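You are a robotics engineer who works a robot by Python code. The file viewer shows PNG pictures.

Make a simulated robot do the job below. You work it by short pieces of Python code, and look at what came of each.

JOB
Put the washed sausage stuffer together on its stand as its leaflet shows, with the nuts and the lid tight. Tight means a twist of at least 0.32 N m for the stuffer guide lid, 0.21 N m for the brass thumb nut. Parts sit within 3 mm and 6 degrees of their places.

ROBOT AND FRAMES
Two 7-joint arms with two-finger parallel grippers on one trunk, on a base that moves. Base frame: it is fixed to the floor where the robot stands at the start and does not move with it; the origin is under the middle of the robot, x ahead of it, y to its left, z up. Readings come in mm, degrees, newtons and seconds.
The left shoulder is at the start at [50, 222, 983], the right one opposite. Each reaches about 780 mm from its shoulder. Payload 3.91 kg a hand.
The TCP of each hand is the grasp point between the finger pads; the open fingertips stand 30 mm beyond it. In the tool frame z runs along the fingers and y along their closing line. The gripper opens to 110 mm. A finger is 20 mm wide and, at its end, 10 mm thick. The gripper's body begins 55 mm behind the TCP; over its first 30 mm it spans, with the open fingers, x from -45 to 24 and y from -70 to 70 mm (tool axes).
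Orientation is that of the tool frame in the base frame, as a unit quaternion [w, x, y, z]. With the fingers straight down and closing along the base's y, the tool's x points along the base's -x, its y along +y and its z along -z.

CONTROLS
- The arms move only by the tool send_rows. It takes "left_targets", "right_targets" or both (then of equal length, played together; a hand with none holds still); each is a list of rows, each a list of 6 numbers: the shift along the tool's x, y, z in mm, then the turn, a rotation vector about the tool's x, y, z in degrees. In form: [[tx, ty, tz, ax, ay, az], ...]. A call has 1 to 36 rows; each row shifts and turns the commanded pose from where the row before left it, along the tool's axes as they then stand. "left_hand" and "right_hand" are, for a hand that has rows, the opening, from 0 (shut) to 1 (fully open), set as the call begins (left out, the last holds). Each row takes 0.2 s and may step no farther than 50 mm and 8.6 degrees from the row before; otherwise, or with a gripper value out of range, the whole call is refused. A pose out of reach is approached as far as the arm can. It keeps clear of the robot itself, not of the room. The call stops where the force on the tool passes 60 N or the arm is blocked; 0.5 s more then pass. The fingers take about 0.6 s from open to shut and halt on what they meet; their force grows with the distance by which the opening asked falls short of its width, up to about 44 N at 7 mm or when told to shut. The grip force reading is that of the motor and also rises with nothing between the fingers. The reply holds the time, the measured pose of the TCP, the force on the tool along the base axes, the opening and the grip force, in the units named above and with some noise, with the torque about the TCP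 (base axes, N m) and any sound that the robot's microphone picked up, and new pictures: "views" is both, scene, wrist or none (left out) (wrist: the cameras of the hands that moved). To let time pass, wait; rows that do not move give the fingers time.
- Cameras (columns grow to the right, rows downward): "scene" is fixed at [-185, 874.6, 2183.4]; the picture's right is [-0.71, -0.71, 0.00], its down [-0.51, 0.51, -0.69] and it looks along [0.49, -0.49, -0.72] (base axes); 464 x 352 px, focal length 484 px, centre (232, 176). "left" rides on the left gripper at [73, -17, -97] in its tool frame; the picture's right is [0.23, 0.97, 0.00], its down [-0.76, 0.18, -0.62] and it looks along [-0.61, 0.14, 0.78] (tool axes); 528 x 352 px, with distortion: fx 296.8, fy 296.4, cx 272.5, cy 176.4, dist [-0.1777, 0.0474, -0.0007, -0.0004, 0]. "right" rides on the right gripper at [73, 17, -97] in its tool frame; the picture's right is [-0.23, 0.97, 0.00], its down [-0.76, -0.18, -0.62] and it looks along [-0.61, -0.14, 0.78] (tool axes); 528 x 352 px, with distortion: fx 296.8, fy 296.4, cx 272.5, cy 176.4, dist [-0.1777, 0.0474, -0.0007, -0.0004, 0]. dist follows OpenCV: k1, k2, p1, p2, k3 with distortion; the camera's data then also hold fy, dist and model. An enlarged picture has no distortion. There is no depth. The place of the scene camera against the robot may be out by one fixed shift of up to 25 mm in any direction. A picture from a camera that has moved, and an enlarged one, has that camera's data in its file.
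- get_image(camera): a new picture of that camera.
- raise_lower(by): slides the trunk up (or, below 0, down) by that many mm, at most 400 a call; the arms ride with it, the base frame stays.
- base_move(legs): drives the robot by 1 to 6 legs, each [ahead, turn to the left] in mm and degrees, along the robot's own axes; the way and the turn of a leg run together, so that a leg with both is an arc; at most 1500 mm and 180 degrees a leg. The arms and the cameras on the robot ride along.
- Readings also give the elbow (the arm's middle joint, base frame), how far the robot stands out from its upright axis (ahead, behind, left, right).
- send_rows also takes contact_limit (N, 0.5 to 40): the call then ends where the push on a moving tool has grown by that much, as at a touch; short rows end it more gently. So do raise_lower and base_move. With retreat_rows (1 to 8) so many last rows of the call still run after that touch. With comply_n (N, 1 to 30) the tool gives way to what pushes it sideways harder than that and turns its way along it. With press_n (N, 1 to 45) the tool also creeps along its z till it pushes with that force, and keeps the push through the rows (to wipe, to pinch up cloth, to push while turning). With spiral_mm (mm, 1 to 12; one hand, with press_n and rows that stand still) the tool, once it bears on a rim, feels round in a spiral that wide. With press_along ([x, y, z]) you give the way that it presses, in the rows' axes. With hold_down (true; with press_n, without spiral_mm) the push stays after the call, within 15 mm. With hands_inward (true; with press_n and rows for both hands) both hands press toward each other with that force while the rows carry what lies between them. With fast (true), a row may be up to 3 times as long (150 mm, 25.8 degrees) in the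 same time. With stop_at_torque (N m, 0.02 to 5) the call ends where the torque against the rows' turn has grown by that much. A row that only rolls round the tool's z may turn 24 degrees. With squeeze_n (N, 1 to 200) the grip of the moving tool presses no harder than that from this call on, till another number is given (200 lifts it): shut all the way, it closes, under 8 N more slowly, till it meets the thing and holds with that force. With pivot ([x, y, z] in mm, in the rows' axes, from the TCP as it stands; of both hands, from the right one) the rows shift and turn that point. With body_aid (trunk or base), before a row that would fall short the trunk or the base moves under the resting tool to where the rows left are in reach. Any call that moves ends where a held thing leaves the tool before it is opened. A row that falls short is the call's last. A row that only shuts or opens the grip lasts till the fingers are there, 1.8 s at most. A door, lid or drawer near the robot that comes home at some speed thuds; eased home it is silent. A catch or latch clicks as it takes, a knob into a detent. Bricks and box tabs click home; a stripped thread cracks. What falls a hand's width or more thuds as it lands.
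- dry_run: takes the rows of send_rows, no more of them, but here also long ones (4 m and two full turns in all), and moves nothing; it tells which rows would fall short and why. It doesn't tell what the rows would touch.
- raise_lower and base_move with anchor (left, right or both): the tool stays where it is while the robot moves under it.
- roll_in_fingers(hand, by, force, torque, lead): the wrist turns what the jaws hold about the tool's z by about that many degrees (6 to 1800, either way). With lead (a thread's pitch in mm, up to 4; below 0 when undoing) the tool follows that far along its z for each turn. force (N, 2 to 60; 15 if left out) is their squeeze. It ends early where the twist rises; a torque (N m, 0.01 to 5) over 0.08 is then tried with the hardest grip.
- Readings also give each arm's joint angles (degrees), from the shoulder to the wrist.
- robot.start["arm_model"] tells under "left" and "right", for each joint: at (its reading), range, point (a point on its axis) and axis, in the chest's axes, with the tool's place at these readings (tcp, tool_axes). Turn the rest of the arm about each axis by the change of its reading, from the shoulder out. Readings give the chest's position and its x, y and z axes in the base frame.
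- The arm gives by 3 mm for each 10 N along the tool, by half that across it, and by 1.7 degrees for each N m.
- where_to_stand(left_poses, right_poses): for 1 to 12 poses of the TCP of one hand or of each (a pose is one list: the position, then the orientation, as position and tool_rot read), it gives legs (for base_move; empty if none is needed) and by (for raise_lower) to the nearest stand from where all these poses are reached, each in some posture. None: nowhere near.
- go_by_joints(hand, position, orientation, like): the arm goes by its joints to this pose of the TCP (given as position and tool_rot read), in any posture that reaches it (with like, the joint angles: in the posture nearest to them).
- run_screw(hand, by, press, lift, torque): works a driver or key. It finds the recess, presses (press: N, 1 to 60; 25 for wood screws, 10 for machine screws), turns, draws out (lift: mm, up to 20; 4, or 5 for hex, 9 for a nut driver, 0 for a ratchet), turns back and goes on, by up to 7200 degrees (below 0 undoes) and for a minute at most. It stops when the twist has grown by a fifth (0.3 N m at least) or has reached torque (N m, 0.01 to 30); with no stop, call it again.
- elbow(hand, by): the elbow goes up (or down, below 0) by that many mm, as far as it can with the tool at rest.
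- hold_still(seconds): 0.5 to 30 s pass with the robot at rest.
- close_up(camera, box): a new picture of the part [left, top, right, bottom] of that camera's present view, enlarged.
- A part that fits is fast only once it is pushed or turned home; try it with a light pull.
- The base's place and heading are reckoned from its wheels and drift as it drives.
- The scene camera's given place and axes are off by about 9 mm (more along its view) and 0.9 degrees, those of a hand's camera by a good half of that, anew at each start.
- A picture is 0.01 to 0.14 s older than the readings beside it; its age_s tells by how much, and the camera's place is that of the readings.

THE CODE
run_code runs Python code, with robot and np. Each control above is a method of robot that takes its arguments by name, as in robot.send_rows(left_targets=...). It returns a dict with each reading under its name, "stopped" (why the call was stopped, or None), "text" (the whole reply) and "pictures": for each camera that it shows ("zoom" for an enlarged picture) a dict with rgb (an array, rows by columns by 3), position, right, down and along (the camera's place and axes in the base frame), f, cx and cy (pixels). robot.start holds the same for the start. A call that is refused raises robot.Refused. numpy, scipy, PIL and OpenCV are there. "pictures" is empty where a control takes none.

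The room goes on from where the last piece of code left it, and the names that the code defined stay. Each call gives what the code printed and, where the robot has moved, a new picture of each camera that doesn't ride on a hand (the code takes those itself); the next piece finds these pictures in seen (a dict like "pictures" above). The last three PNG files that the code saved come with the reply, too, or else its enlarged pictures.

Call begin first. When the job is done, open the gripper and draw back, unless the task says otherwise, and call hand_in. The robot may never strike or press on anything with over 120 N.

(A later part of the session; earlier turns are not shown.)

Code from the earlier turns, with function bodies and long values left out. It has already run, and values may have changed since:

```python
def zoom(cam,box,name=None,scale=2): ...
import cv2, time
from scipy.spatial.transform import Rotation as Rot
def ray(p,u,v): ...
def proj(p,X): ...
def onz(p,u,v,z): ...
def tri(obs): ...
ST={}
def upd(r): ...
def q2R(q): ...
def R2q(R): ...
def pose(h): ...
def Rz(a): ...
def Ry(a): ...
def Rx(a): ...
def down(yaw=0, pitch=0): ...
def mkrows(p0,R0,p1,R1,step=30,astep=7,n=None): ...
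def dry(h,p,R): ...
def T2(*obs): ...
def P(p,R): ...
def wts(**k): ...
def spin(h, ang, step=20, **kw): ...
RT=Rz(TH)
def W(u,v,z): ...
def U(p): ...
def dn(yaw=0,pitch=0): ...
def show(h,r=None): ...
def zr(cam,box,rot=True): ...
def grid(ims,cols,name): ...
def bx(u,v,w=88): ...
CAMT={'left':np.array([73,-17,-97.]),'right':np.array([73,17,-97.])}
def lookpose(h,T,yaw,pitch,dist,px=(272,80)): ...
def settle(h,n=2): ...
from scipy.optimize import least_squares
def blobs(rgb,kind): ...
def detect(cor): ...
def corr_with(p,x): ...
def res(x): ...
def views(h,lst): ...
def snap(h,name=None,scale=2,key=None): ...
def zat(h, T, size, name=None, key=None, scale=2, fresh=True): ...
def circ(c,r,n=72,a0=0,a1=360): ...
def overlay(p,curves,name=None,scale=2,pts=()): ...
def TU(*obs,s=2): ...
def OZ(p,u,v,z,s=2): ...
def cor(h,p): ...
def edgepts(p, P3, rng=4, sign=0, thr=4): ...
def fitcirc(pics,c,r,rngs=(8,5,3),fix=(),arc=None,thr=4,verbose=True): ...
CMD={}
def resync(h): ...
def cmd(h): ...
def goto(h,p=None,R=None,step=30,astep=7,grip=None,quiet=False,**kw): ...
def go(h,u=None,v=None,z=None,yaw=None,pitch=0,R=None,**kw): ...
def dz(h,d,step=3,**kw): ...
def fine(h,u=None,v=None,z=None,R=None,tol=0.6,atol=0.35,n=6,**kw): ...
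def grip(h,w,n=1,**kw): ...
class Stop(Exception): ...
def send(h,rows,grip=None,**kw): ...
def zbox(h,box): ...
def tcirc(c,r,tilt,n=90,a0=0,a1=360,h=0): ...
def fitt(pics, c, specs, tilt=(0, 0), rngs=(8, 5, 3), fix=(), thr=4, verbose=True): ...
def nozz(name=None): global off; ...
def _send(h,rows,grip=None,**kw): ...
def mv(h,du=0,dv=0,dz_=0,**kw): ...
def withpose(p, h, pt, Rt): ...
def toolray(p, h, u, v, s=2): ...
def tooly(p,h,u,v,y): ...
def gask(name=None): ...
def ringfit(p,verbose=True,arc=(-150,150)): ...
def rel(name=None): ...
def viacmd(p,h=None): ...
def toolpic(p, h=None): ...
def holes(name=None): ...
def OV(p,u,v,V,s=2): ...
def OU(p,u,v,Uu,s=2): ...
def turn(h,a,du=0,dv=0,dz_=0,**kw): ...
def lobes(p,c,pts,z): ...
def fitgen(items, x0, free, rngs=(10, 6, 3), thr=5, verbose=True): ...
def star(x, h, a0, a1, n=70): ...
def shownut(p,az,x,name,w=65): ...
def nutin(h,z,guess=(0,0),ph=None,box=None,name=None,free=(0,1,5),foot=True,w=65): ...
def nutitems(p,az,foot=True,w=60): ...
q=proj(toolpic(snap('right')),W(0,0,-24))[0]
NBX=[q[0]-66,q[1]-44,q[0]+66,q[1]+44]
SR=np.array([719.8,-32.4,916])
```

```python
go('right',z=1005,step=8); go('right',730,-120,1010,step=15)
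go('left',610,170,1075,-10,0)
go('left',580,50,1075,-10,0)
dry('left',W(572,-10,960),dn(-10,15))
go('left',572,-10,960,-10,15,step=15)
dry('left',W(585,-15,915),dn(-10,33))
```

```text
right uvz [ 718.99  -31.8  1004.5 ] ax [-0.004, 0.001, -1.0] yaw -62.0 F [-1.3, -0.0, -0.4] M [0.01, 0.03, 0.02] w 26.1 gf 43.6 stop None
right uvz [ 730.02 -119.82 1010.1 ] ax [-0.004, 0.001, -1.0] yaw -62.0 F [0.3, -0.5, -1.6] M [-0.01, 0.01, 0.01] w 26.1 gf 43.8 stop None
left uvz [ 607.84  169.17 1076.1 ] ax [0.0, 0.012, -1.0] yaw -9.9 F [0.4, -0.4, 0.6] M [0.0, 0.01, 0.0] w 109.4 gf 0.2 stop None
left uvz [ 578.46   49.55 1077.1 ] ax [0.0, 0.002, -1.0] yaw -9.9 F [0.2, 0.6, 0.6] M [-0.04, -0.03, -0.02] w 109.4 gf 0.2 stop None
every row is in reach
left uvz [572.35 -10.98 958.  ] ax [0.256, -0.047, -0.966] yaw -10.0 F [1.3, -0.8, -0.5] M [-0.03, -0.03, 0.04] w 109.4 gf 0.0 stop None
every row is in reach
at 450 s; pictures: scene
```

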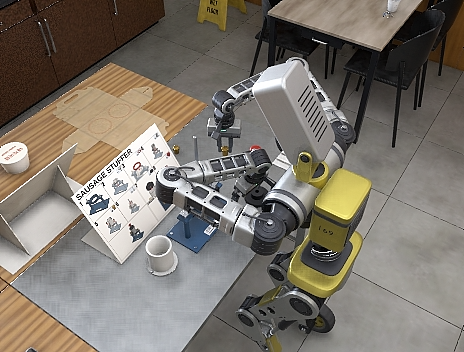

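```python
go('left',590,-15,925,-10,36,step=10,astep=4); settle('left')
print(ST['left_joint angles'],U(ST['left_elbow']))
go('right',719.8,-32.4,1008,-62,0,step=12,contact_limit=5)
go('right',719.8,-32.4,971,step=3,contact_limit=3); settle('right')
snap('left','a.png')
pl=zat('left',(719.8,-32.4,922),70,'b.png')
```

```text
left uvz [589.33 -13.81 924.4 ] ax [0.579, -0.1, -0.809] yaw -10.0 F [-0.3, 0.3, -0.1] M [0.03, -0.03, 0.03] w 109.4 gf 0.0 stop None
[97.7, 0.1, -110.3, 136.7, 52.3, -93.6, 130.7] [ 664.26  204.99 1178.7 ]
right uvz [ 718.92  -31.17 1007.8 ] ax [-0.004, -0.002, -1.0] yaw -62.0 F [-0.4, 0.2, -1.2] M [-0.01, 0.0, 0.0] w 26.1 gf 44.2 stop None
right uvz [720.8  -33.41 971.7 ] ax [-0.004, 0.001, -1.0] yaw -62.0 F [-0.4, 0.3, -1.3] M [-0.01, 0.01, -0.01] w 26.1 gf 43.7 stop None
at 459 s; pictures: scene, a.png, b.png
```

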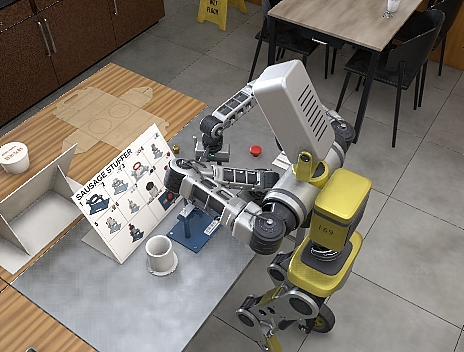

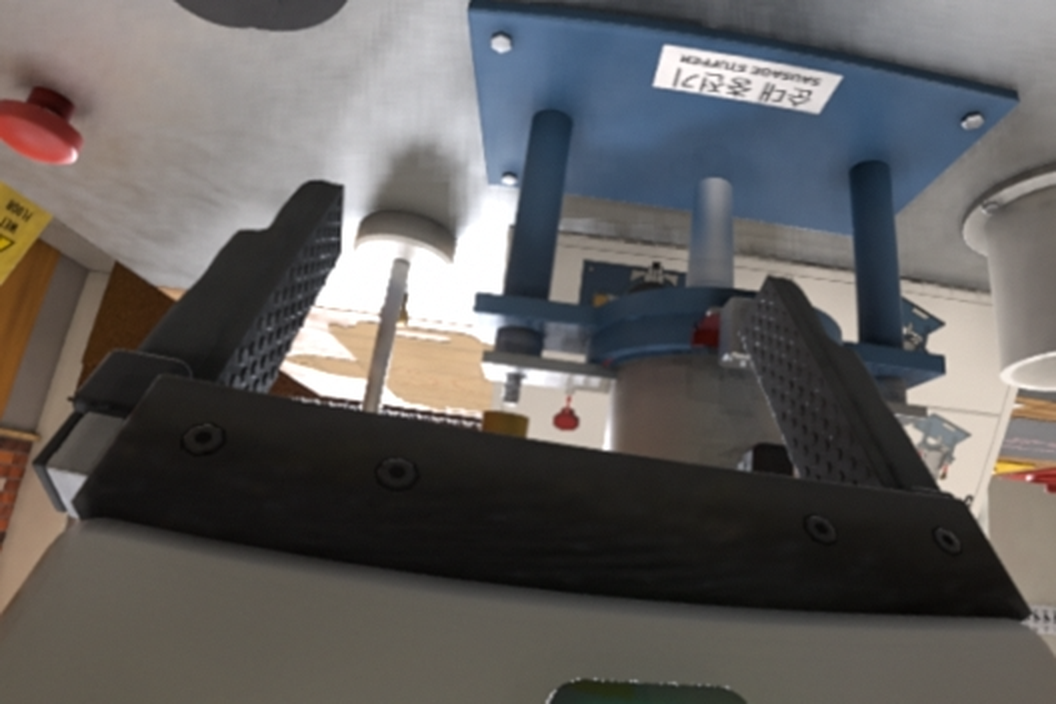

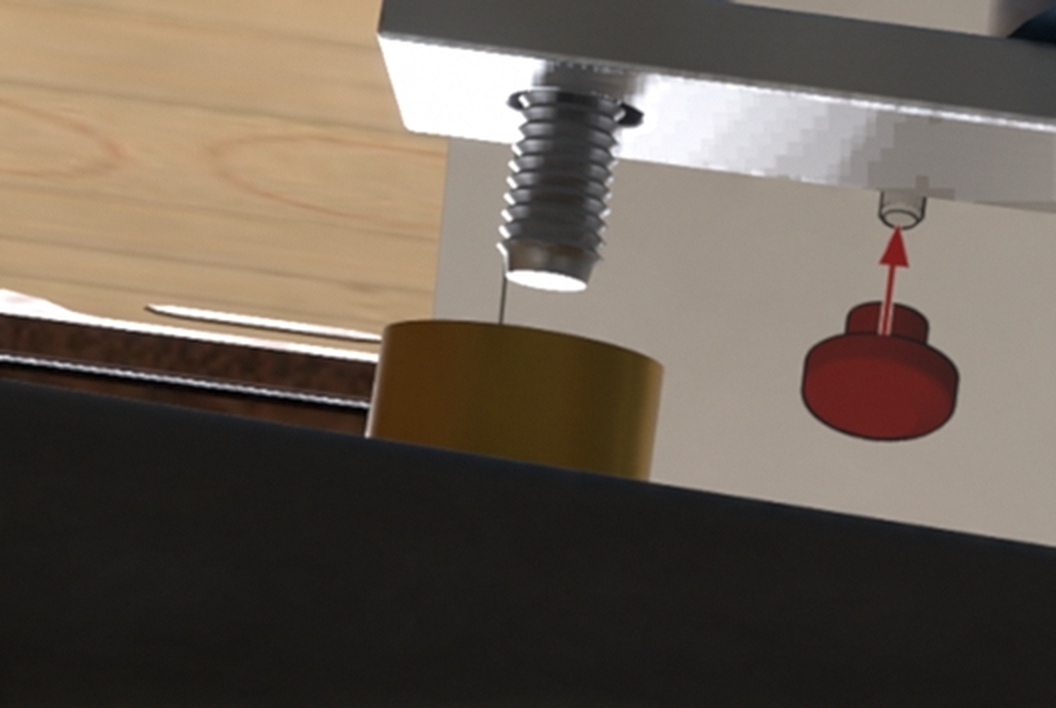

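```python
print('tip',OU(pl,546,280,719.8),'nut',OU(pl,384,328,719.8),OU(pl,663,368,719.8),(OU(pl,384,328,719.8)+OU(pl,663,368,719.8))/2,'hole',OU(pl,577,107,719.8),'stud base',OU(pl,568,115,719.8))
def rimfit(h,zrim=1023,name=None,arc=None,box=None):
    p=snap(h) if box is None else zbox(h,box)
    pc=viacmd(p)
    x=fitgen([(pc,lambda x:circ(x[:3],41.3,90,*arc)),(pc,lambda x:circ(x[:3],43.7,90,*arc))],[720.3,53.6,zrim],[0,1,2],rngs=(4,3,2))
    if name: overlay(pc,[circ(x[:3],41.3,90,*arc),circ(x[:3],43.7,90,*arc)],name)
    return x
print(U(cmd('right')[0]))
x=rimfit('right',arc=(-170,-20),name='a.png')
```

```text
tip [719.8  -32.51 916.5 ] nut [719.8  -43.71 921.52] [719.8  -23.16 921.85] [719.8  -33.44 921.69] hole [719.8  -32.07 903.27] stud base [719.8  -32.65 903.96]
[719.85 -32.45 971.04]
fit [ 721.18   52.95 1022.01] n 15 med 0.35
at 459 s; pictures: a.png
```

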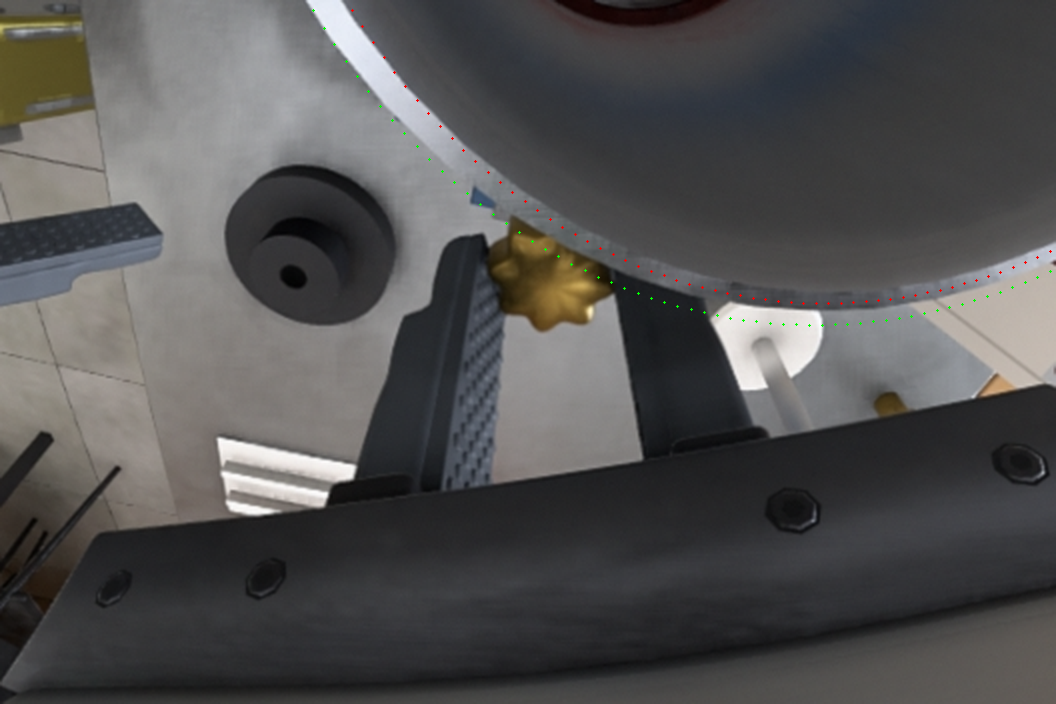

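```python
pc=viacmd(ST['pic_right'])
ino=[(345,3),(420,104),(500,174),(580,228),(700,273),(800,287),(900,283),(1000,261),(1052,241)]
out=[(309,3),(400,117),(460,178),(540,225),(700,293),(810,306),(900,301),(1000,280),(1052,262)]
def f(x):
    o=[]
    for pts,r in((ino,41.3),(out,43.7)):
        for u,v in pts: o.append(np.linalg.norm((OZ(pc,u,v,x[2])-x)[:2])-r)
    return o
s_=least_squares(f,[720.3,53.6,1023]); print(s_.x,np.round(s_.fun,1))
x=fitgen([(pc,lambda x:circ(x[:3],41.3,90,-170,-20)),(pc,lambda x:circ(x[:3],43.7,90,-170,-20))],s_.x,[0,1,2],rngs=(3,2))
overlay(pc,[circ(x[:3],41.3,90,-170,-20),circ(x[:3],43.7,90,-170,-20)],'a.png')
```

```text
[ 719.64   55.23 1023.46] [ 0.1  0.4  0.3  0.5  0.3  0.1  0.   0.2  0.2 -0.3 -0.3  0.1 -0.5 -0.3 -0.4 -0.4 -0.   0.2]
fit [ 720.18   54.47 1022.49] n 81 med 0.96
at 459 s; pictures: a.png
```

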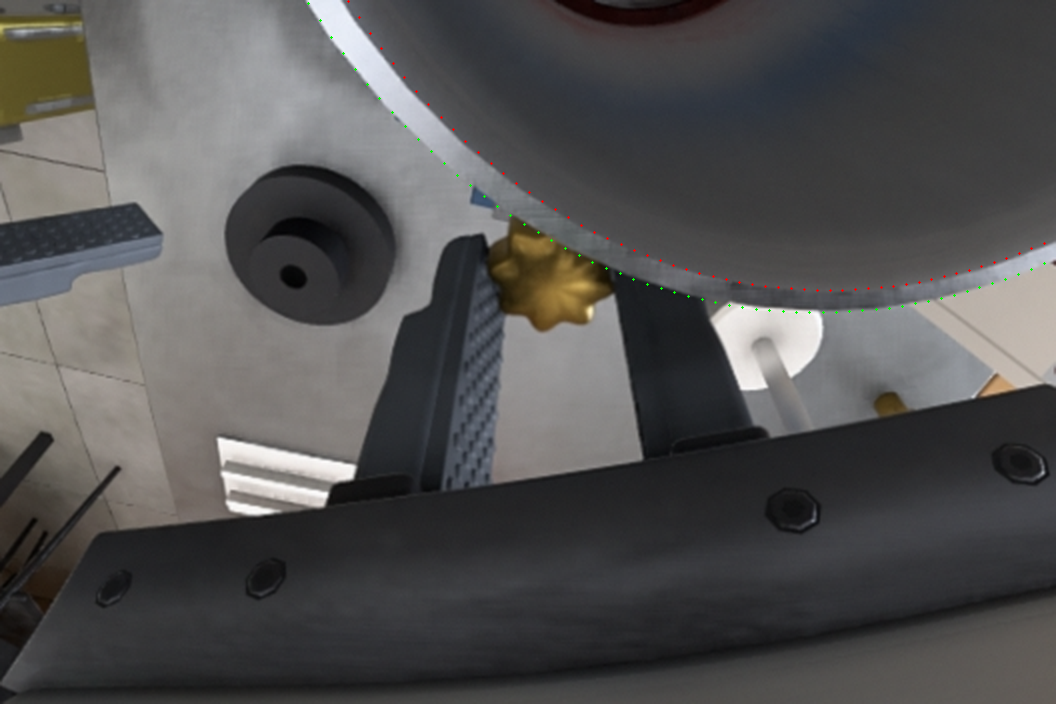

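```python
mv('right',-0.2,0.9,-3)
r=dz('right',-10,step=0.6,contact_limit=3)
def lookR(name='a.png',T=(719.8,-32.4,915)): return zat('left',T,70,name)
pl=lookR()
```

```text
right uvz [721.01 -31.41 967.8 ] ax [-0.004, 0.001, -1.0] yaw -62.0 F [-0.0, 0.3, 0.0] M [0.04, -0.01, -0.04] w 26.1 gf 44.0 stop None
right uvz [720.09 -31.42 959.5 ] ax [-0.008, -0.004, -1.0] yaw -62.1 F [-1.9, -2.8, -0.8] M [-0.09, 0.04, -0.01] w 26.1 gf 43.6 stop stopped in row 15 (right hand): the force on the tool changed by as much as was asked; the commanded pose now lies on the row's line, as far along as the tool got
at 463 s; pictures: scene, a.png
```

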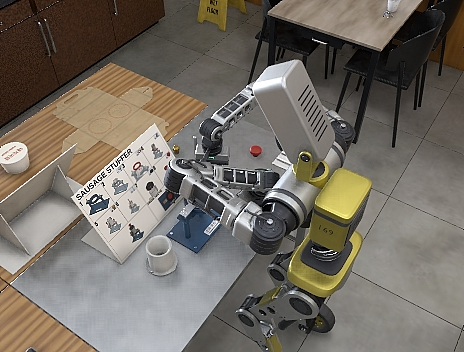

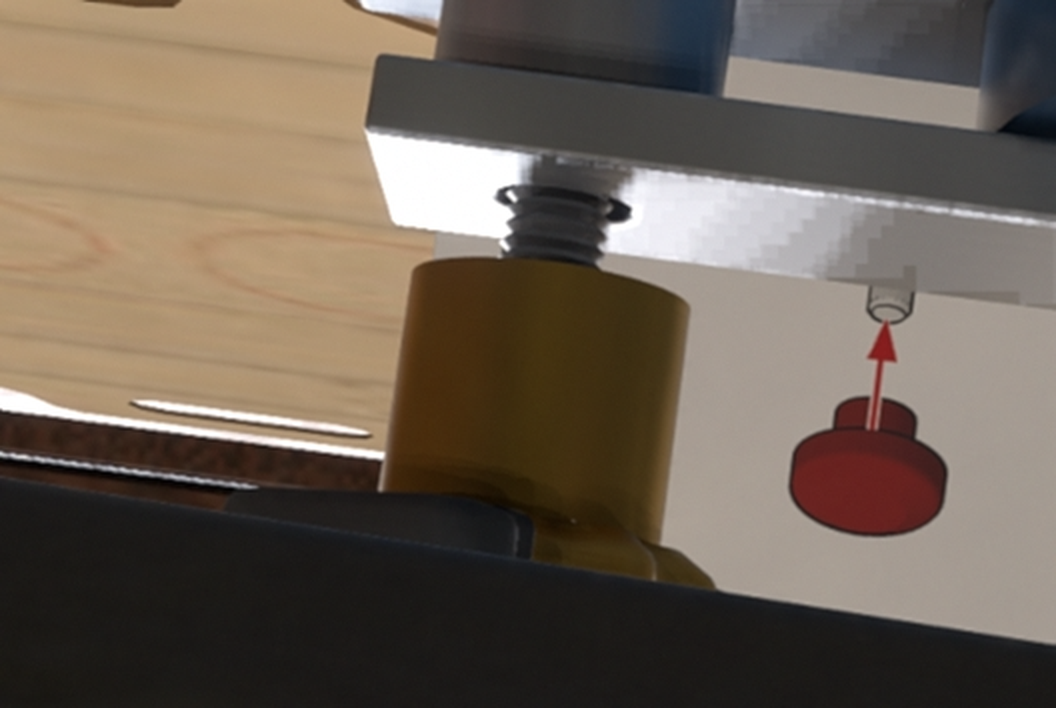

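```python
def ft(h,t=0.6):
    r=upd(robot.hold_still(seconds=t)); F=U(r[h+'_ft_force']); M=U(r[h+'_moment']); return F,M
def nutz(pl,px):
    a,b=OU(pl,*px[0],719.8),OU(pl,*px[1],719.8); return (a+b)/2
print(nutz(pl,((414,272),(689,308))))
print(ft('right'))
mv('right',-0.3,-0.4,0); print(ft('right'))
for i in range(3):
    dz('right',-0.6,step=0.6); F,M=ft('right'); print(F,M)
    if F[2]>2: break
pl=lookR()
```

```text
[719.8  -32.05 909.99]
(array([-1.88, -1.65, -1.3 ]), array([-0.12,  0.08,  0.01]))
right uvz [721.16 -30.72 960.5 ] ax [0.0, 0.0, -1.0] yaw -62.1 F [0.2, -0.8, -2.1] M [-0.01, 0.03, -0.01] w 26.1 gf 44.0 stop None
(array([-0.36, -0.74, -1.6 ]), array([-0.02, -0.03,  0.02]))
right uvz [720.96 -30.68 960.4 ] ax [0.002, -0.001, -1.0] yaw -62.1 F [0.5, -0.5, -1.1] M [-0.05, 0.0, -0.01] w 26.1 gf 44.1 stop None
[ 0.6  -1.04 -0.3 ] [-0.05  0.   -0.04]
right uvz [720.08 -32.44 958.2 ] ax [0.002, -0.004, -1.0] yaw -62.1 F [2.2, -2.7, -3.1] M [-0.15, -0.07, -0.01] w 26.1 gf 43.3 stop None
[ 2.52 -3.08 -3.5 ] [-0.06 -0.03  0.  ]
right uvz [720.08 -32.44 958.2 ] ax [0.002, -0.004, -1.0] yaw -62.1 F [1.3, -2.0, -1.3] M [-0.09, -0.01, -0.06] w 26.1 gf 44.3 stop None
[ 1.27 -2.72 -1.5 ] [-0.09 -0.04  0.  ]
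at 468 s; pictures: scene, a.png
```

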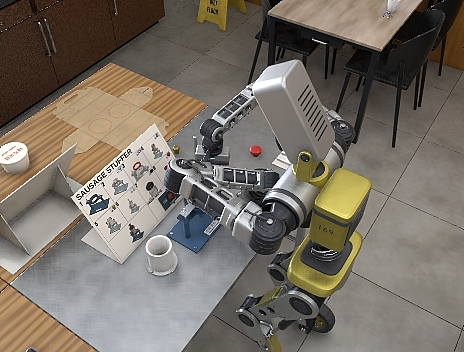

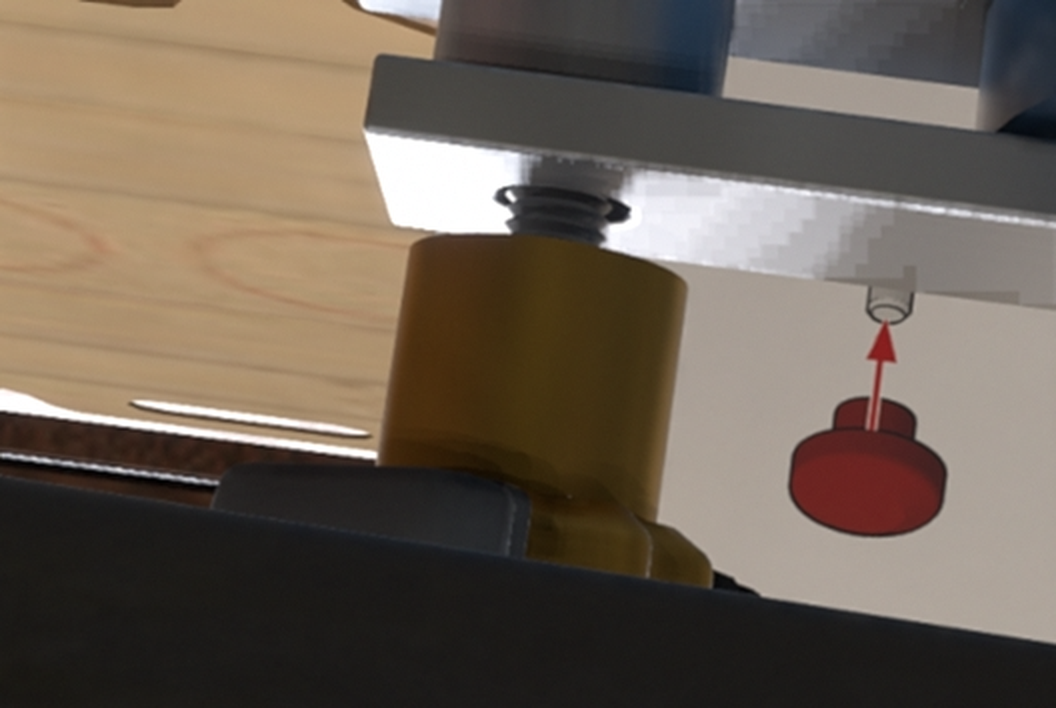

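```python
def yawof(h):
    R=RT.T@cmd(h)[1]; return np.degrees(np.arctan2(-R[0,1],R[1,1]))
mv('right',0.2,-0.4,-0.5); print(ft('right'))
r=send('right',[[0,0,1.25*5/360,0,0,5]]*10,stop_at_torque=0.15); show('right'); print(ft('right'))
pl=lookR('a.png')
dz('right',1.5,step=0.5); print('pull',ft('right'))
pl2=lookR('b.png')
dz('right',-1.5,step=0.5); print(ft('right'))
```

```text
right uvz [720.08 -32.44 958.2 ] ax [0.002, -0.004, -1.0] yaw -62.1 F [2.1, -2.2, -2.0] M [-0.08, -0.02, 0.03] w 26.1 gf 44.2 stop None
(array([ 1.61, -2.07, -2.2 ]), array([-0.08, -0.03, -0.01]))
right uvz [720.28 -32.48 958.  ] ax [-0.002, -0.001, -1.0] yaw -111.9 F [0.7, -1.2, -4.5] M [0.03, 0.03, 0.0] w 26.1 gf 43.5 stop None
(array([ 0.13, -0.84, -3.2 ]), array([ 0.  , -0.04,  0.01]))
right uvz [720.18 -32.46 958.  ] ax [-0.001, -0.003, -1.0] yaw -112.0 F [2.6, -1.3, -6.7] M [-0.0, -0.07, 0.01] w 26.1 gf 44.1 stop None
pull (array([ 3.92, -0.31, -7.1 ]), array([ 0.  , -0.04,  0.01]))
right uvz [720.18 -32.46 958.  ] ax [-0.003, -0.004, -1.0] yaw -112.0 F [0.6, -2.6, -3.4] M [0.02, 0.04, -0.03] w 26.1 gf 43.9 stop None
(array([ 0.48, -3.57, -3.  ]), array([ 0.01, -0.02, -0.01]))
at 475 s; pictures: scene, a.png, b.png
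```

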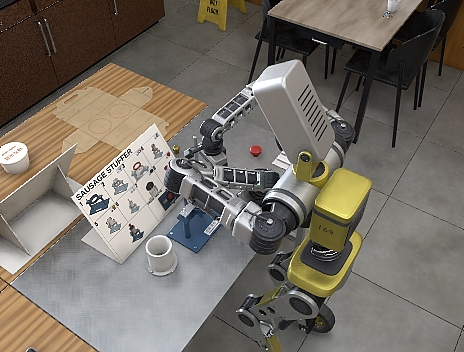

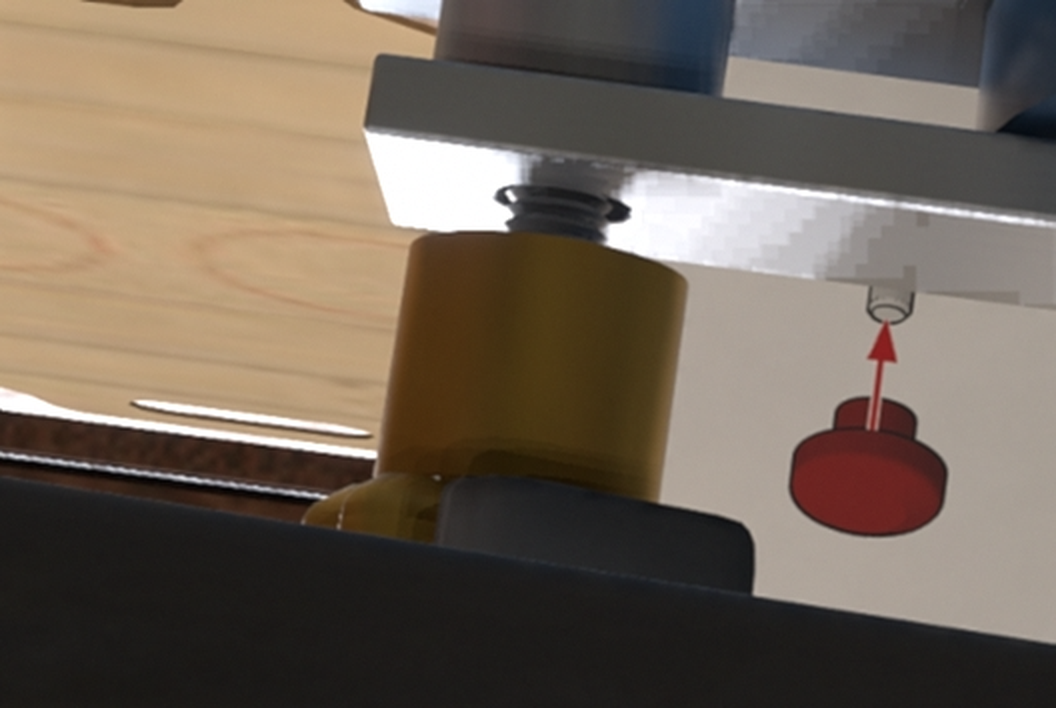

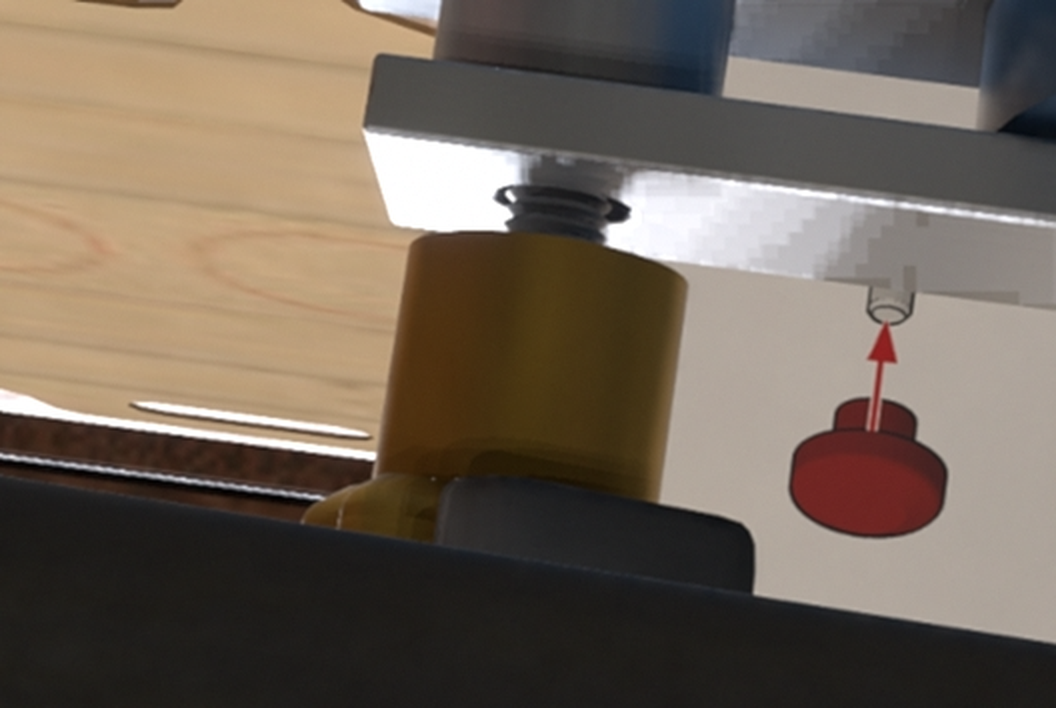

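```python
def raw(h,rows,grip=None,**kw):
    # like send, but the commanded pose is only integrated
    p,R=cmd(h); a={h+'_targets':rows}
    if grip is not None: a[h+'_hand']=float(grip)
    r=upd(robot.send_rows(**a,**kw))
    for l in r['text'].split('\n'):
        if any(w in l for w in('sound','heard','click','thud','crack','reach')): print('  NOTE:',l)
    if r['stopped']: 
        pm,Rm=pose(h); rv=Rot.from_matrix(R.T@Rm).as_rotvec()
        CMD[h]=[p,R@Rot.from_rotvec([0,0,rv[2]]).as_matrix(),2]
        return r
    for w in rows:
        p=p+R@np.array(w[:3],float); R=R@Rot.from_rotvec(np.radians(w[3:])).as_matrix()
    CMD[h]=[p,R,CMD[h][2]]
    return r
def strokes(h,n,ang=45,lead=1.25,openw=35,sq=14,tq=0.1,rows=5):
    for i in range(n):
        raw(h,[[0]*6],grip=openw/110.)
        r=raw(h,[[0,0,0,0,0,-ang/3]]*3)
        if r['stopped']: print('stop on way back',r['stopped']); return False
        raw(h,[[0]*6]*2,grip=0,squeeze_n=sq)
        w=ST[h+'_grip_width']
        r=raw(h,[[0,0,lead*ang/rows/360,0,0,ang/rows]]*rows,stop_at_torque=tq)
        F=U(r[h+'_ft_force']); M=U(r[h+'_moment'])
        print(i,'w',w,r[h+'_grip_width'],'F',F.round(1),'Mz %.2f'%M[2],'z',r[h+'_position'][2],'yaw %.1f'%yawof(h),r['stopped'] or '')
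        if r['stopped']: return False
        p,R=cmd(h); d=np.clip(0.06*F[:2],-0.25,0.25); d=W(d[0],d[1],0)
        if np.linalg.norm(F[:2])>2: raw(h,[list(map(float,R.T@d))+[0,0,0]])
    return True
t=time.time()
raw('right',[[0,0,0.8,0,0,0]])
strokes('right',8); print(time.time()-t)
pl=lookR('a.png')
```

```text
0 w 26.3 26.3 F [3.1 1.1 2.9] Mz 0.04 z 958.0 yaw -112.1 
1 w 26.6 26.6 F [2.9 1.1 0.1] Mz 0.04 z 957.5 yaw -112.1 
2 w 26.4 26.4 F [-0.4  0.1  0.9] Mz 0.02 z 957.8 yaw -112.1 
3 w 26.5 26.5 F [ 0.1 -0.3 -0.3] Mz 0.03 z 957.9 yaw -112.1 
4 w 26.5 26.5 F [ 2.4 -1.6  0.9] Mz 0.01 z 958.7 yaw -112.1 
5 w 26.4 26.4 F [-0.7  0.8  2.4] Mz 0.03 z 958.6 yaw -112.1 
6 w 26.3 26.3 F [-0.2  0.2  0.1] Mz -0.03 z 956.0 yaw -112.1 
7 w 26.5 26.5 F [-0.8  0.4  0.4] Mz 0.04 z 956.2 yaw -112.1 
42.143195152282715
at 511 s; pictures: scene, a.png
```

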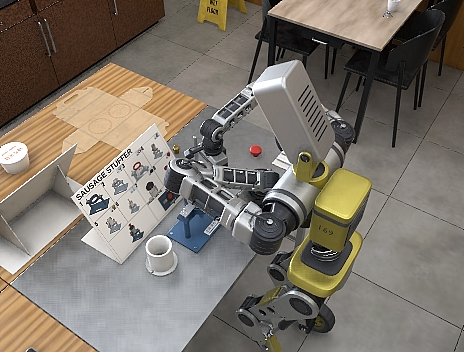

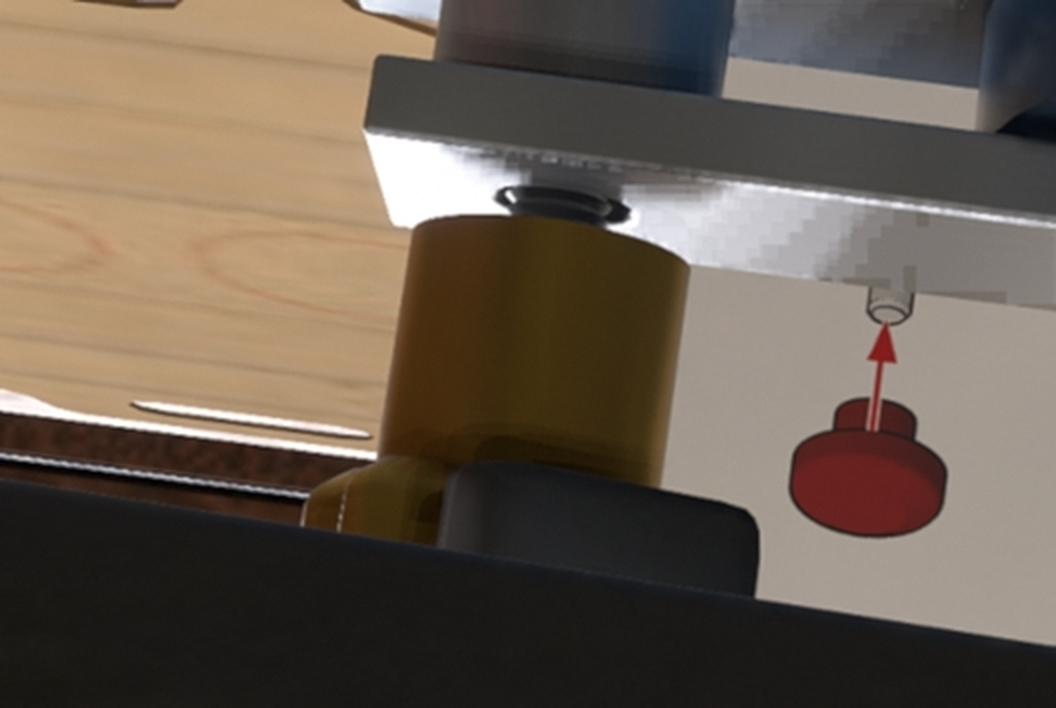

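```python
strokes('right',16)
pl=lookR('a.png')
```

```text
0 w 26.6 26.6 F [-0.4 -1.  -0.5] Mz 0.01 z 956.9 yaw -112.1 
1 w 26.5 26.5 F [1.6 2.6 0.2] Mz 0.05 z 956.4 yaw -112.1 
2 w 26.5 26.5 F [ 3.   2.2 -1.5] Mz 0.05 z 956.1 yaw -112.1 
3 w 26.7 26.7 F [ 0.1  0.3 -0.2] Mz 0.05 z 958.4 yaw -112.1 
4 w 26.6 26.6 F [-3.  -1.3 -0.2] Mz 0.05 z 957.4 yaw -112.1 
5 w 26.5 26.5 F [-0.5  0.4  0. ] Mz 0.04 z 956.8 yaw -112.1 
6 w 26.6 26.6 F [1.  0.5 0.2] Mz 0.06 z 956.9 yaw -112.1 
7 w 26.6 26.6 F [ 0.2  0.1 -2.6] Mz 0.02 z 956.5 yaw -112.1 
8 w 26.6 26.6 F [ 0.6 -0.1  0.3] Mz 0.06 z 957.3 yaw -112.1 
9 w 26.6 26.6 F [ 0.2 -0.9 -0.2] Mz 0.03 z 957.3 yaw -112.1 
10 w 26.5 26.3 F [ 0.4 -0.2  3.3] Mz 0.00 z 957.5 yaw -112.1 
11 w 26.4 26.4 F [-0.6 -0.2 -1.6] Mz -0.02 z 957.0 yaw -112.1 
12 w 26.4 26.4 F [ 0.6  4.1 -0.3] Mz 0.05 z 956.2 yaw -112.1 
13 w 26.6 26.6 F [2.8 1.3 0.8] Mz 0.03 z 958.2 yaw -112.1 
14 w 26.6 26.6 F [-1.3 -3.1  0.3] Mz 0.00 z 958.3 yaw -112.1 
15 w 26.5 26.5 F [ 3.2  1.1 -0.1] Mz 0.01 z 956.9 yaw -112.1
at 583 s; pictures: scene, a.png
```

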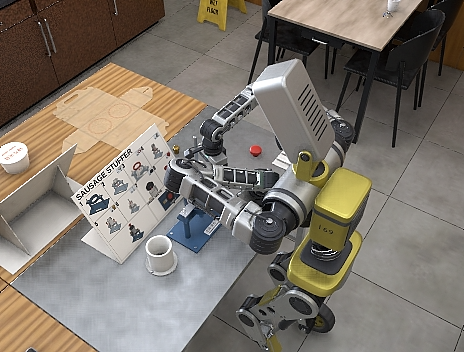

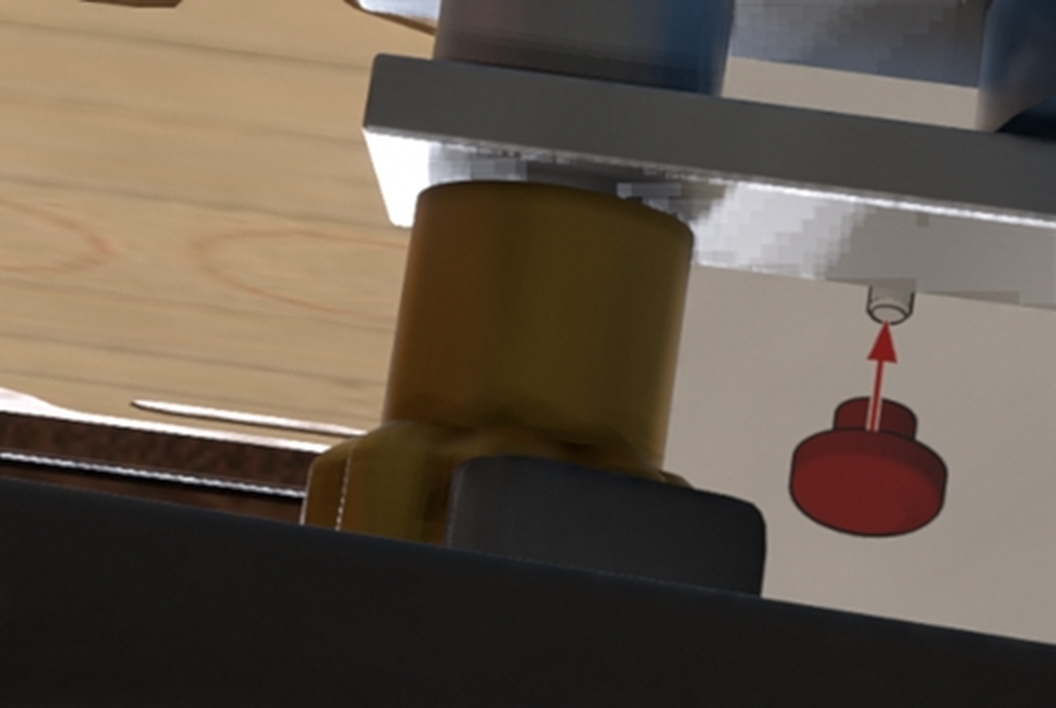

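```python
raw('right',[[0]*6],grip=35/110); raw('right',[[0,0,1,0,0,0]]*2); resync('right')
ok=strokes('right',8,rows=15,tq=0.09)
print(ft('right',1)); show('right')
pl=lookR('a.png')
```

```text
0 w 26.4 26.4 F [-1.2 -4.6  0.8] Mz -0.01 z 956.5 yaw -112.0 
1 w 26.3 26.3 F [ 0.7 -0.7  2.5] Mz -0.01 z 955.5 yaw -112.0 
2 w 26.3 26.3 F [ 1.6 -2.8  2.1] Mz 0.03 z 954.4 yaw -112.0 
3 w 26.8 26.8 F [-0.4  0.9 -0.2] Mz 0.01 z 955.1 yaw -112.0 
4 w 26.6 26.6 F [ 0.6 -0.5  0.3] Mz 0.09 z 954.9 yaw -112.0 
5 w 26.5 26.5 F [ 0.4  0.6 -0.4] Mz 0.04 z 955.6 yaw -112.0 
6 w 26.4 26.4 F [-0.2  0.5 -0.3] Mz -0.03 z 955.5 yaw -104.7 stopped in row 14 (right hand): the torque grew by the amount asked; the commanded pose is now the measured one
(array([ 0.24,  0.66, -0.5 ]), array([ 0.  ,  0.02, -0.05]))
right uvz [721.18 -32.57 955.5 ] ax [-0.004, -0.005, -1.0] yaw -104.7 F [0.2, 0.7, -0.5] M [0.0, 0.02, -0.05] w 26.4 gf 12.1 stop None
at 629 s; pictures: scene, a.png
```

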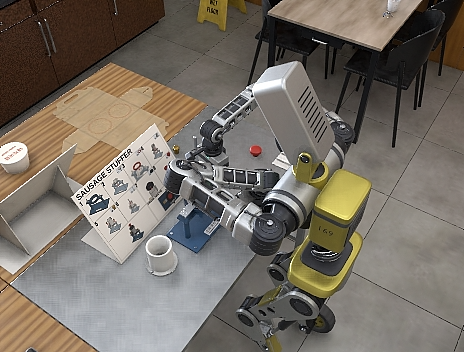

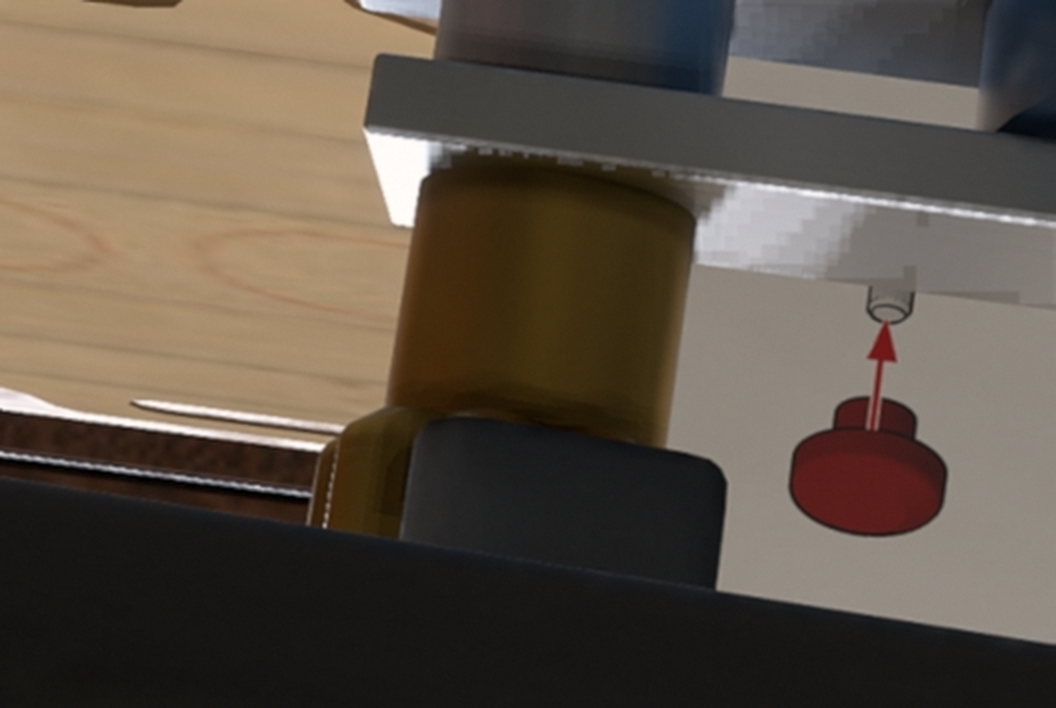

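```python
def mz(h,n=2):
    return np.mean([ft(h,0.5)[1][2] for i in range(n)])
def tighten(h,target,step=1.0,maxang=14,m0=0):
    tot=0
    while tot<maxang:
        r=raw(h,[[0,0,0,0,0,step/2]]*2); tot+=step
        m=mz(h)-m0; R=RT.T@pose(h)[1]
        print('turned',tot,'yaw %.1f'%np.degrees(np.arctan2(-R[0,1],R[1,1])),'Mz %.3f'%m,'w',ST[h+'_grip_width'],U(ST[h+'_ft_force']).round(1))
        if r['stopped'] or m>=target: break
    return m
raw('right',[[0]*6]*2,grip=0,squeeze_n=200)
print(mz('right'))
tighten('right',0.30)
```

```text
-0.005
turned 1.0 yaw -105.6 Mz 0.075 w 26.1 [-0.3 -0.1  0. ]
turned 2.0 yaw -106.4 Mz 0.080 w 26.1 [-0.7  0.5  0.1]
turned 3.0 yaw -107.8 Mz 0.065 w 26.1 [-0.2 -0.9  0.2]
turned 4.0 yaw -108.4 Mz 0.125 w 26.1 [ 1.3 -3.2 -0.3]
turned 5.0 yaw -109.8 Mz 0.095 w 26.1 [ 1.7 -2.3  0.3]
turned 6.0 yaw -110.4 Mz 0.100 w 26.1 [ 1.  -1.9  0.2]
turned 7.0 yaw -111.5 Mz 0.065 w 26.1 [-1.1 -1.   0.4]
turned 8.0 yaw -112.4 Mz 0.110 w 26.1 [ 0.8 -0.4  0.3]
turned 9.0 yaw -113.4 Mz 0.095 w 26.1 [0.6 1.2 0.2]
turned 10.0 yaw -114.5 Mz 0.095 w 26.1 [ 0.1 -0.4  0.6]
turned 11.0 yaw -115.5 Mz 0.120 w 26.1 [-0.7 -1.4 -0.3]
turned 12.0 yaw -116.5 Mz 0.085 w 26.1 [-0.7  0.4 -0.3]
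turned 13.0 yaw -117.3 Mz 0.100 w 26.1 [0.6 0.4 0. ]
turned 14.0 yaw -118.4 Mz 0.105 w 26.1 [0.8 0.6 0. ]
at 652 s; pictures: scene
```

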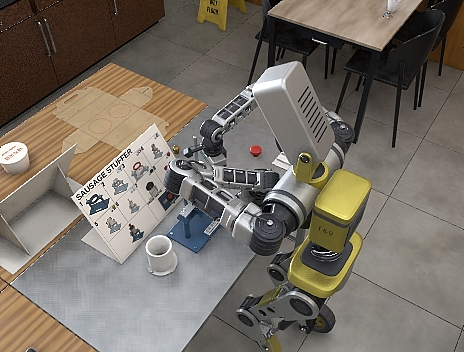

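```python
def regrip(h,ang=45,openw=35):
    raw(h,[[0]*6],grip=openw/110.)
    r=raw(h,[[0,0,0,0,0,-ang/3]]*3); assert not r['stopped']
    m0=mz(h)
    raw(h,[[0]*6]*2,grip=0,squeeze_n=200); print('regrip: free Mz %.3f'%m0,'w',ST[h+'_grip_width'],'yaw %.1f'%yawof(h))
regrip('right')
m=tighten('right',0.28,step=4.1,maxang=44)
```

```text
regrip: free Mz -0.020 w 25.7 yaw -73.7
turned 4.1 yaw -77.5 Mz 0.125 w 25.7 [ 0.6 -0.6  0.9]
turned 8.2 yaw -81.6 Mz 0.150 w 25.7 [0.2 0.4 0.5]
turned 12.299999999999999 yaw -85.7 Mz 0.135 w 25.7 [ 1.  -0.9  0. ]
turned 16.4 yaw -89.8 Mz 0.170 w 25.7 [-0.2 -1.1  2.6]
turned 20.5 yaw -93.7 Mz 0.165 w 25.7 [ 0.6 -0.5  2.1]
turned 24.6 yaw -98.0 Mz 0.220 w 25.7 [-2.  -2.1  3. ]
turned 28.700000000000003 yaw -102.1 Mz 0.200 w 25.7 [-1.4 -1.5  2.4]
turned 32.800000000000004 yaw -106.1 Mz 0.250 w 25.7 [0.6 0.4 2.8]
turned 36.900000000000006 yaw -110.4 Mz 0.265 w 25.7 [-0.6  0.3 -0.2]
turned 41.00000000000001 yaw -114.5 Mz 0.255 w 25.7 [0.2 0.8 3.1]
turned 45.10000000000001 yaw -118.2 Mz 0.265 w 25.7 [-0.3 -0.8  2.4]
at 674 s; pictures: scene
```

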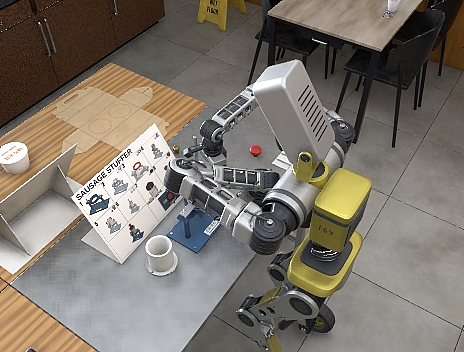

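```python
regrip('right')
m=tighten('right',0.315,step=3,maxang=18)
raw('right',[[0]*6],grip=40/110.); print('free',mz('right',4))
pl=lookR('a.png')
resync('right')
go('right',719.8,-32.4,1010,step=6,contact_limit=5)
go('right',730,-130,1060,-66,step=15)
```

```text
regrip: free Mz 0.020 w 25.9 yaw -73.8
turned 3 yaw -76.3 Mz 0.325 w 25.9 [-0.1 -0.3 -0.2]
free -0.005
right uvz [ 718.41  -31.17 1009.  ] ax [0.004, -0.007, -1.0] yaw -76.8 F [0.2, 0.5, 0.1] M [-0.03, -0.01, 0.01] w 40.3 gf 0.0 stop None
right uvz [ 732.35 -129.7  1059.  ] ax [-0.003, 0.005, -1.0] yaw -66.0 F [0.2, 0.3, -0.5] M [0.03, -0.03, 0.01] w 40.3 gf 0.0 stop None
at 687 s; pictures: scene, a.png
```

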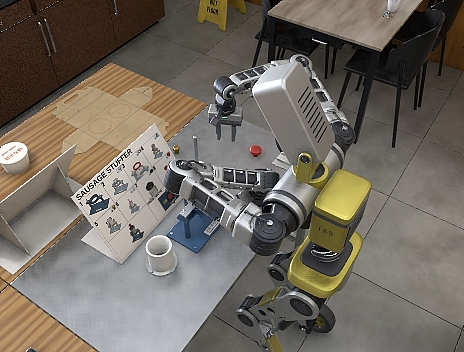

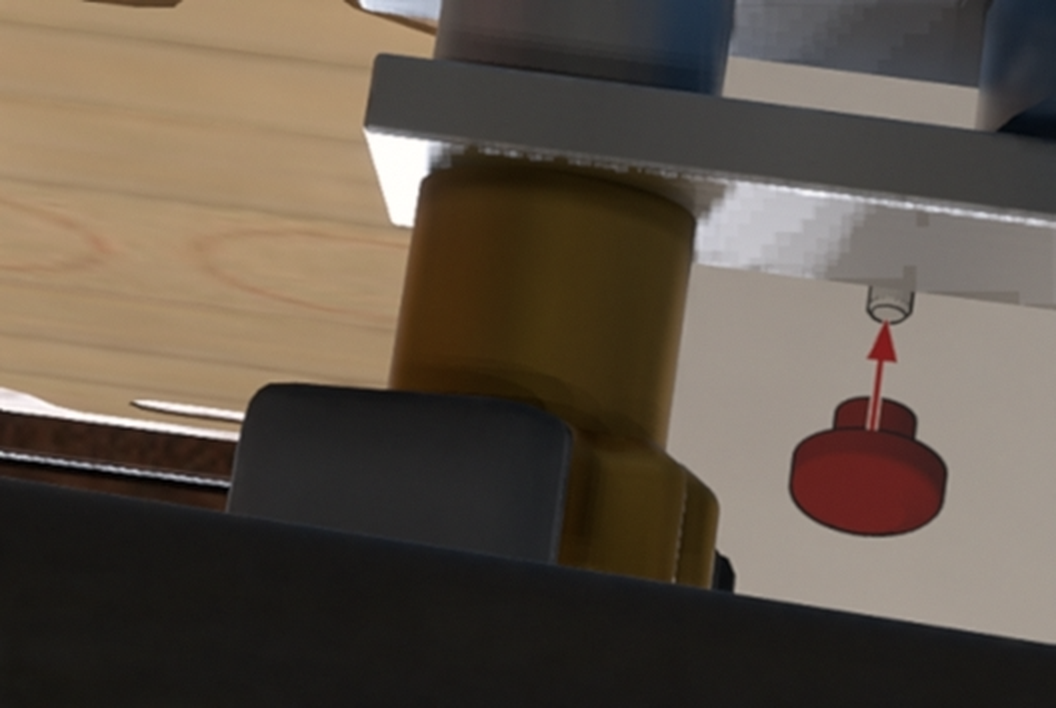

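```python
go('left',572,-10,960,-10,15,step=15)
go('left',580,50,1075,-10,0,step=20)
go('left',615,170,1075,-10,0)
go('left',660,330,1075,-30,0)
PC=(882,-140,880)
for key,yaw,pitch,dist,n in (('p1',0,10,330,'a.png'),('p2',-80,0,360,'b.png'),('p3',-150,-25,360,'c.png')):
    p,R=lookpose('right',PC,yaw,pitch,dist,(272,115)); print(U(p)); assert p[2]>1040
    goto('right',p,R,grip=1); settle('right')
    zat('right',PC,260,n,key=key)
```

```text
left uvz [570.69 -10.12 961.9 ] ax [0.249, -0.048, -0.967] yaw -10.1 F [-0.3, -0.6, -0.4] M [0.01, -0.01, 0.0] w 109.4 gf 0.1 stop None
left uvz [ 578.88   51.1  1074.1 ] ax [-0.002, 0.002, -1.0] yaw -9.9 F [-0.1, 0.3, 0.3] M [0.01, 0.01, -0.01] w 109.4 gf 0.1 stop None
left uvz [ 613.88  169.24 1074.7 ] ax [-0.002, 0.0, -1.0] yaw -9.9 F [-0.6, 0.4, -0.2] M [0.04, 0.0, 0.02] w 109.4 gf 0.0 stop None
left uvz [ 660.96  328.58 1075.2 ] ax [-0.001, 0.003, -1.0] yaw -30.0 F [0.0, 0.2, -0.5] M [0.02, 0.03, 0.0] w 109.4 gf 0.1 stop None
[ 776.41 -122.13 1061.58]
right uvz [ 776.02 -123.61 1060.3 ] ax [0.169, 0.004, -0.986] yaw -0.3 F [-0.8, -0.3, -0.6] M [-0.04, 0.02, -0.02] w 110.1 gf 0.1 stop None
[ 887.84  -51.97 1103.89]
right uvz [ 889.59  -51.4  1103.1 ] ax [-0.006, -0.003, -1.0] yaw -79.9 F [-0.2, -0.4, -0.3] M [0.0, 0.01, -0.01] w 110.1 gf 0.1 stop None
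[ 877.82 -166.71 1119.13]
right uvz [ 878.3  -167.55 1121.5 ] ax [0.369, 0.213, -0.905] yaw -150.1 F [-0.2, -0.4, 0.3] M [-0.02, -0.02, 0.0] w 110.1 gf 0.1 stop None
at 702 s; pictures: scene, a.png, b.png, c.png
```

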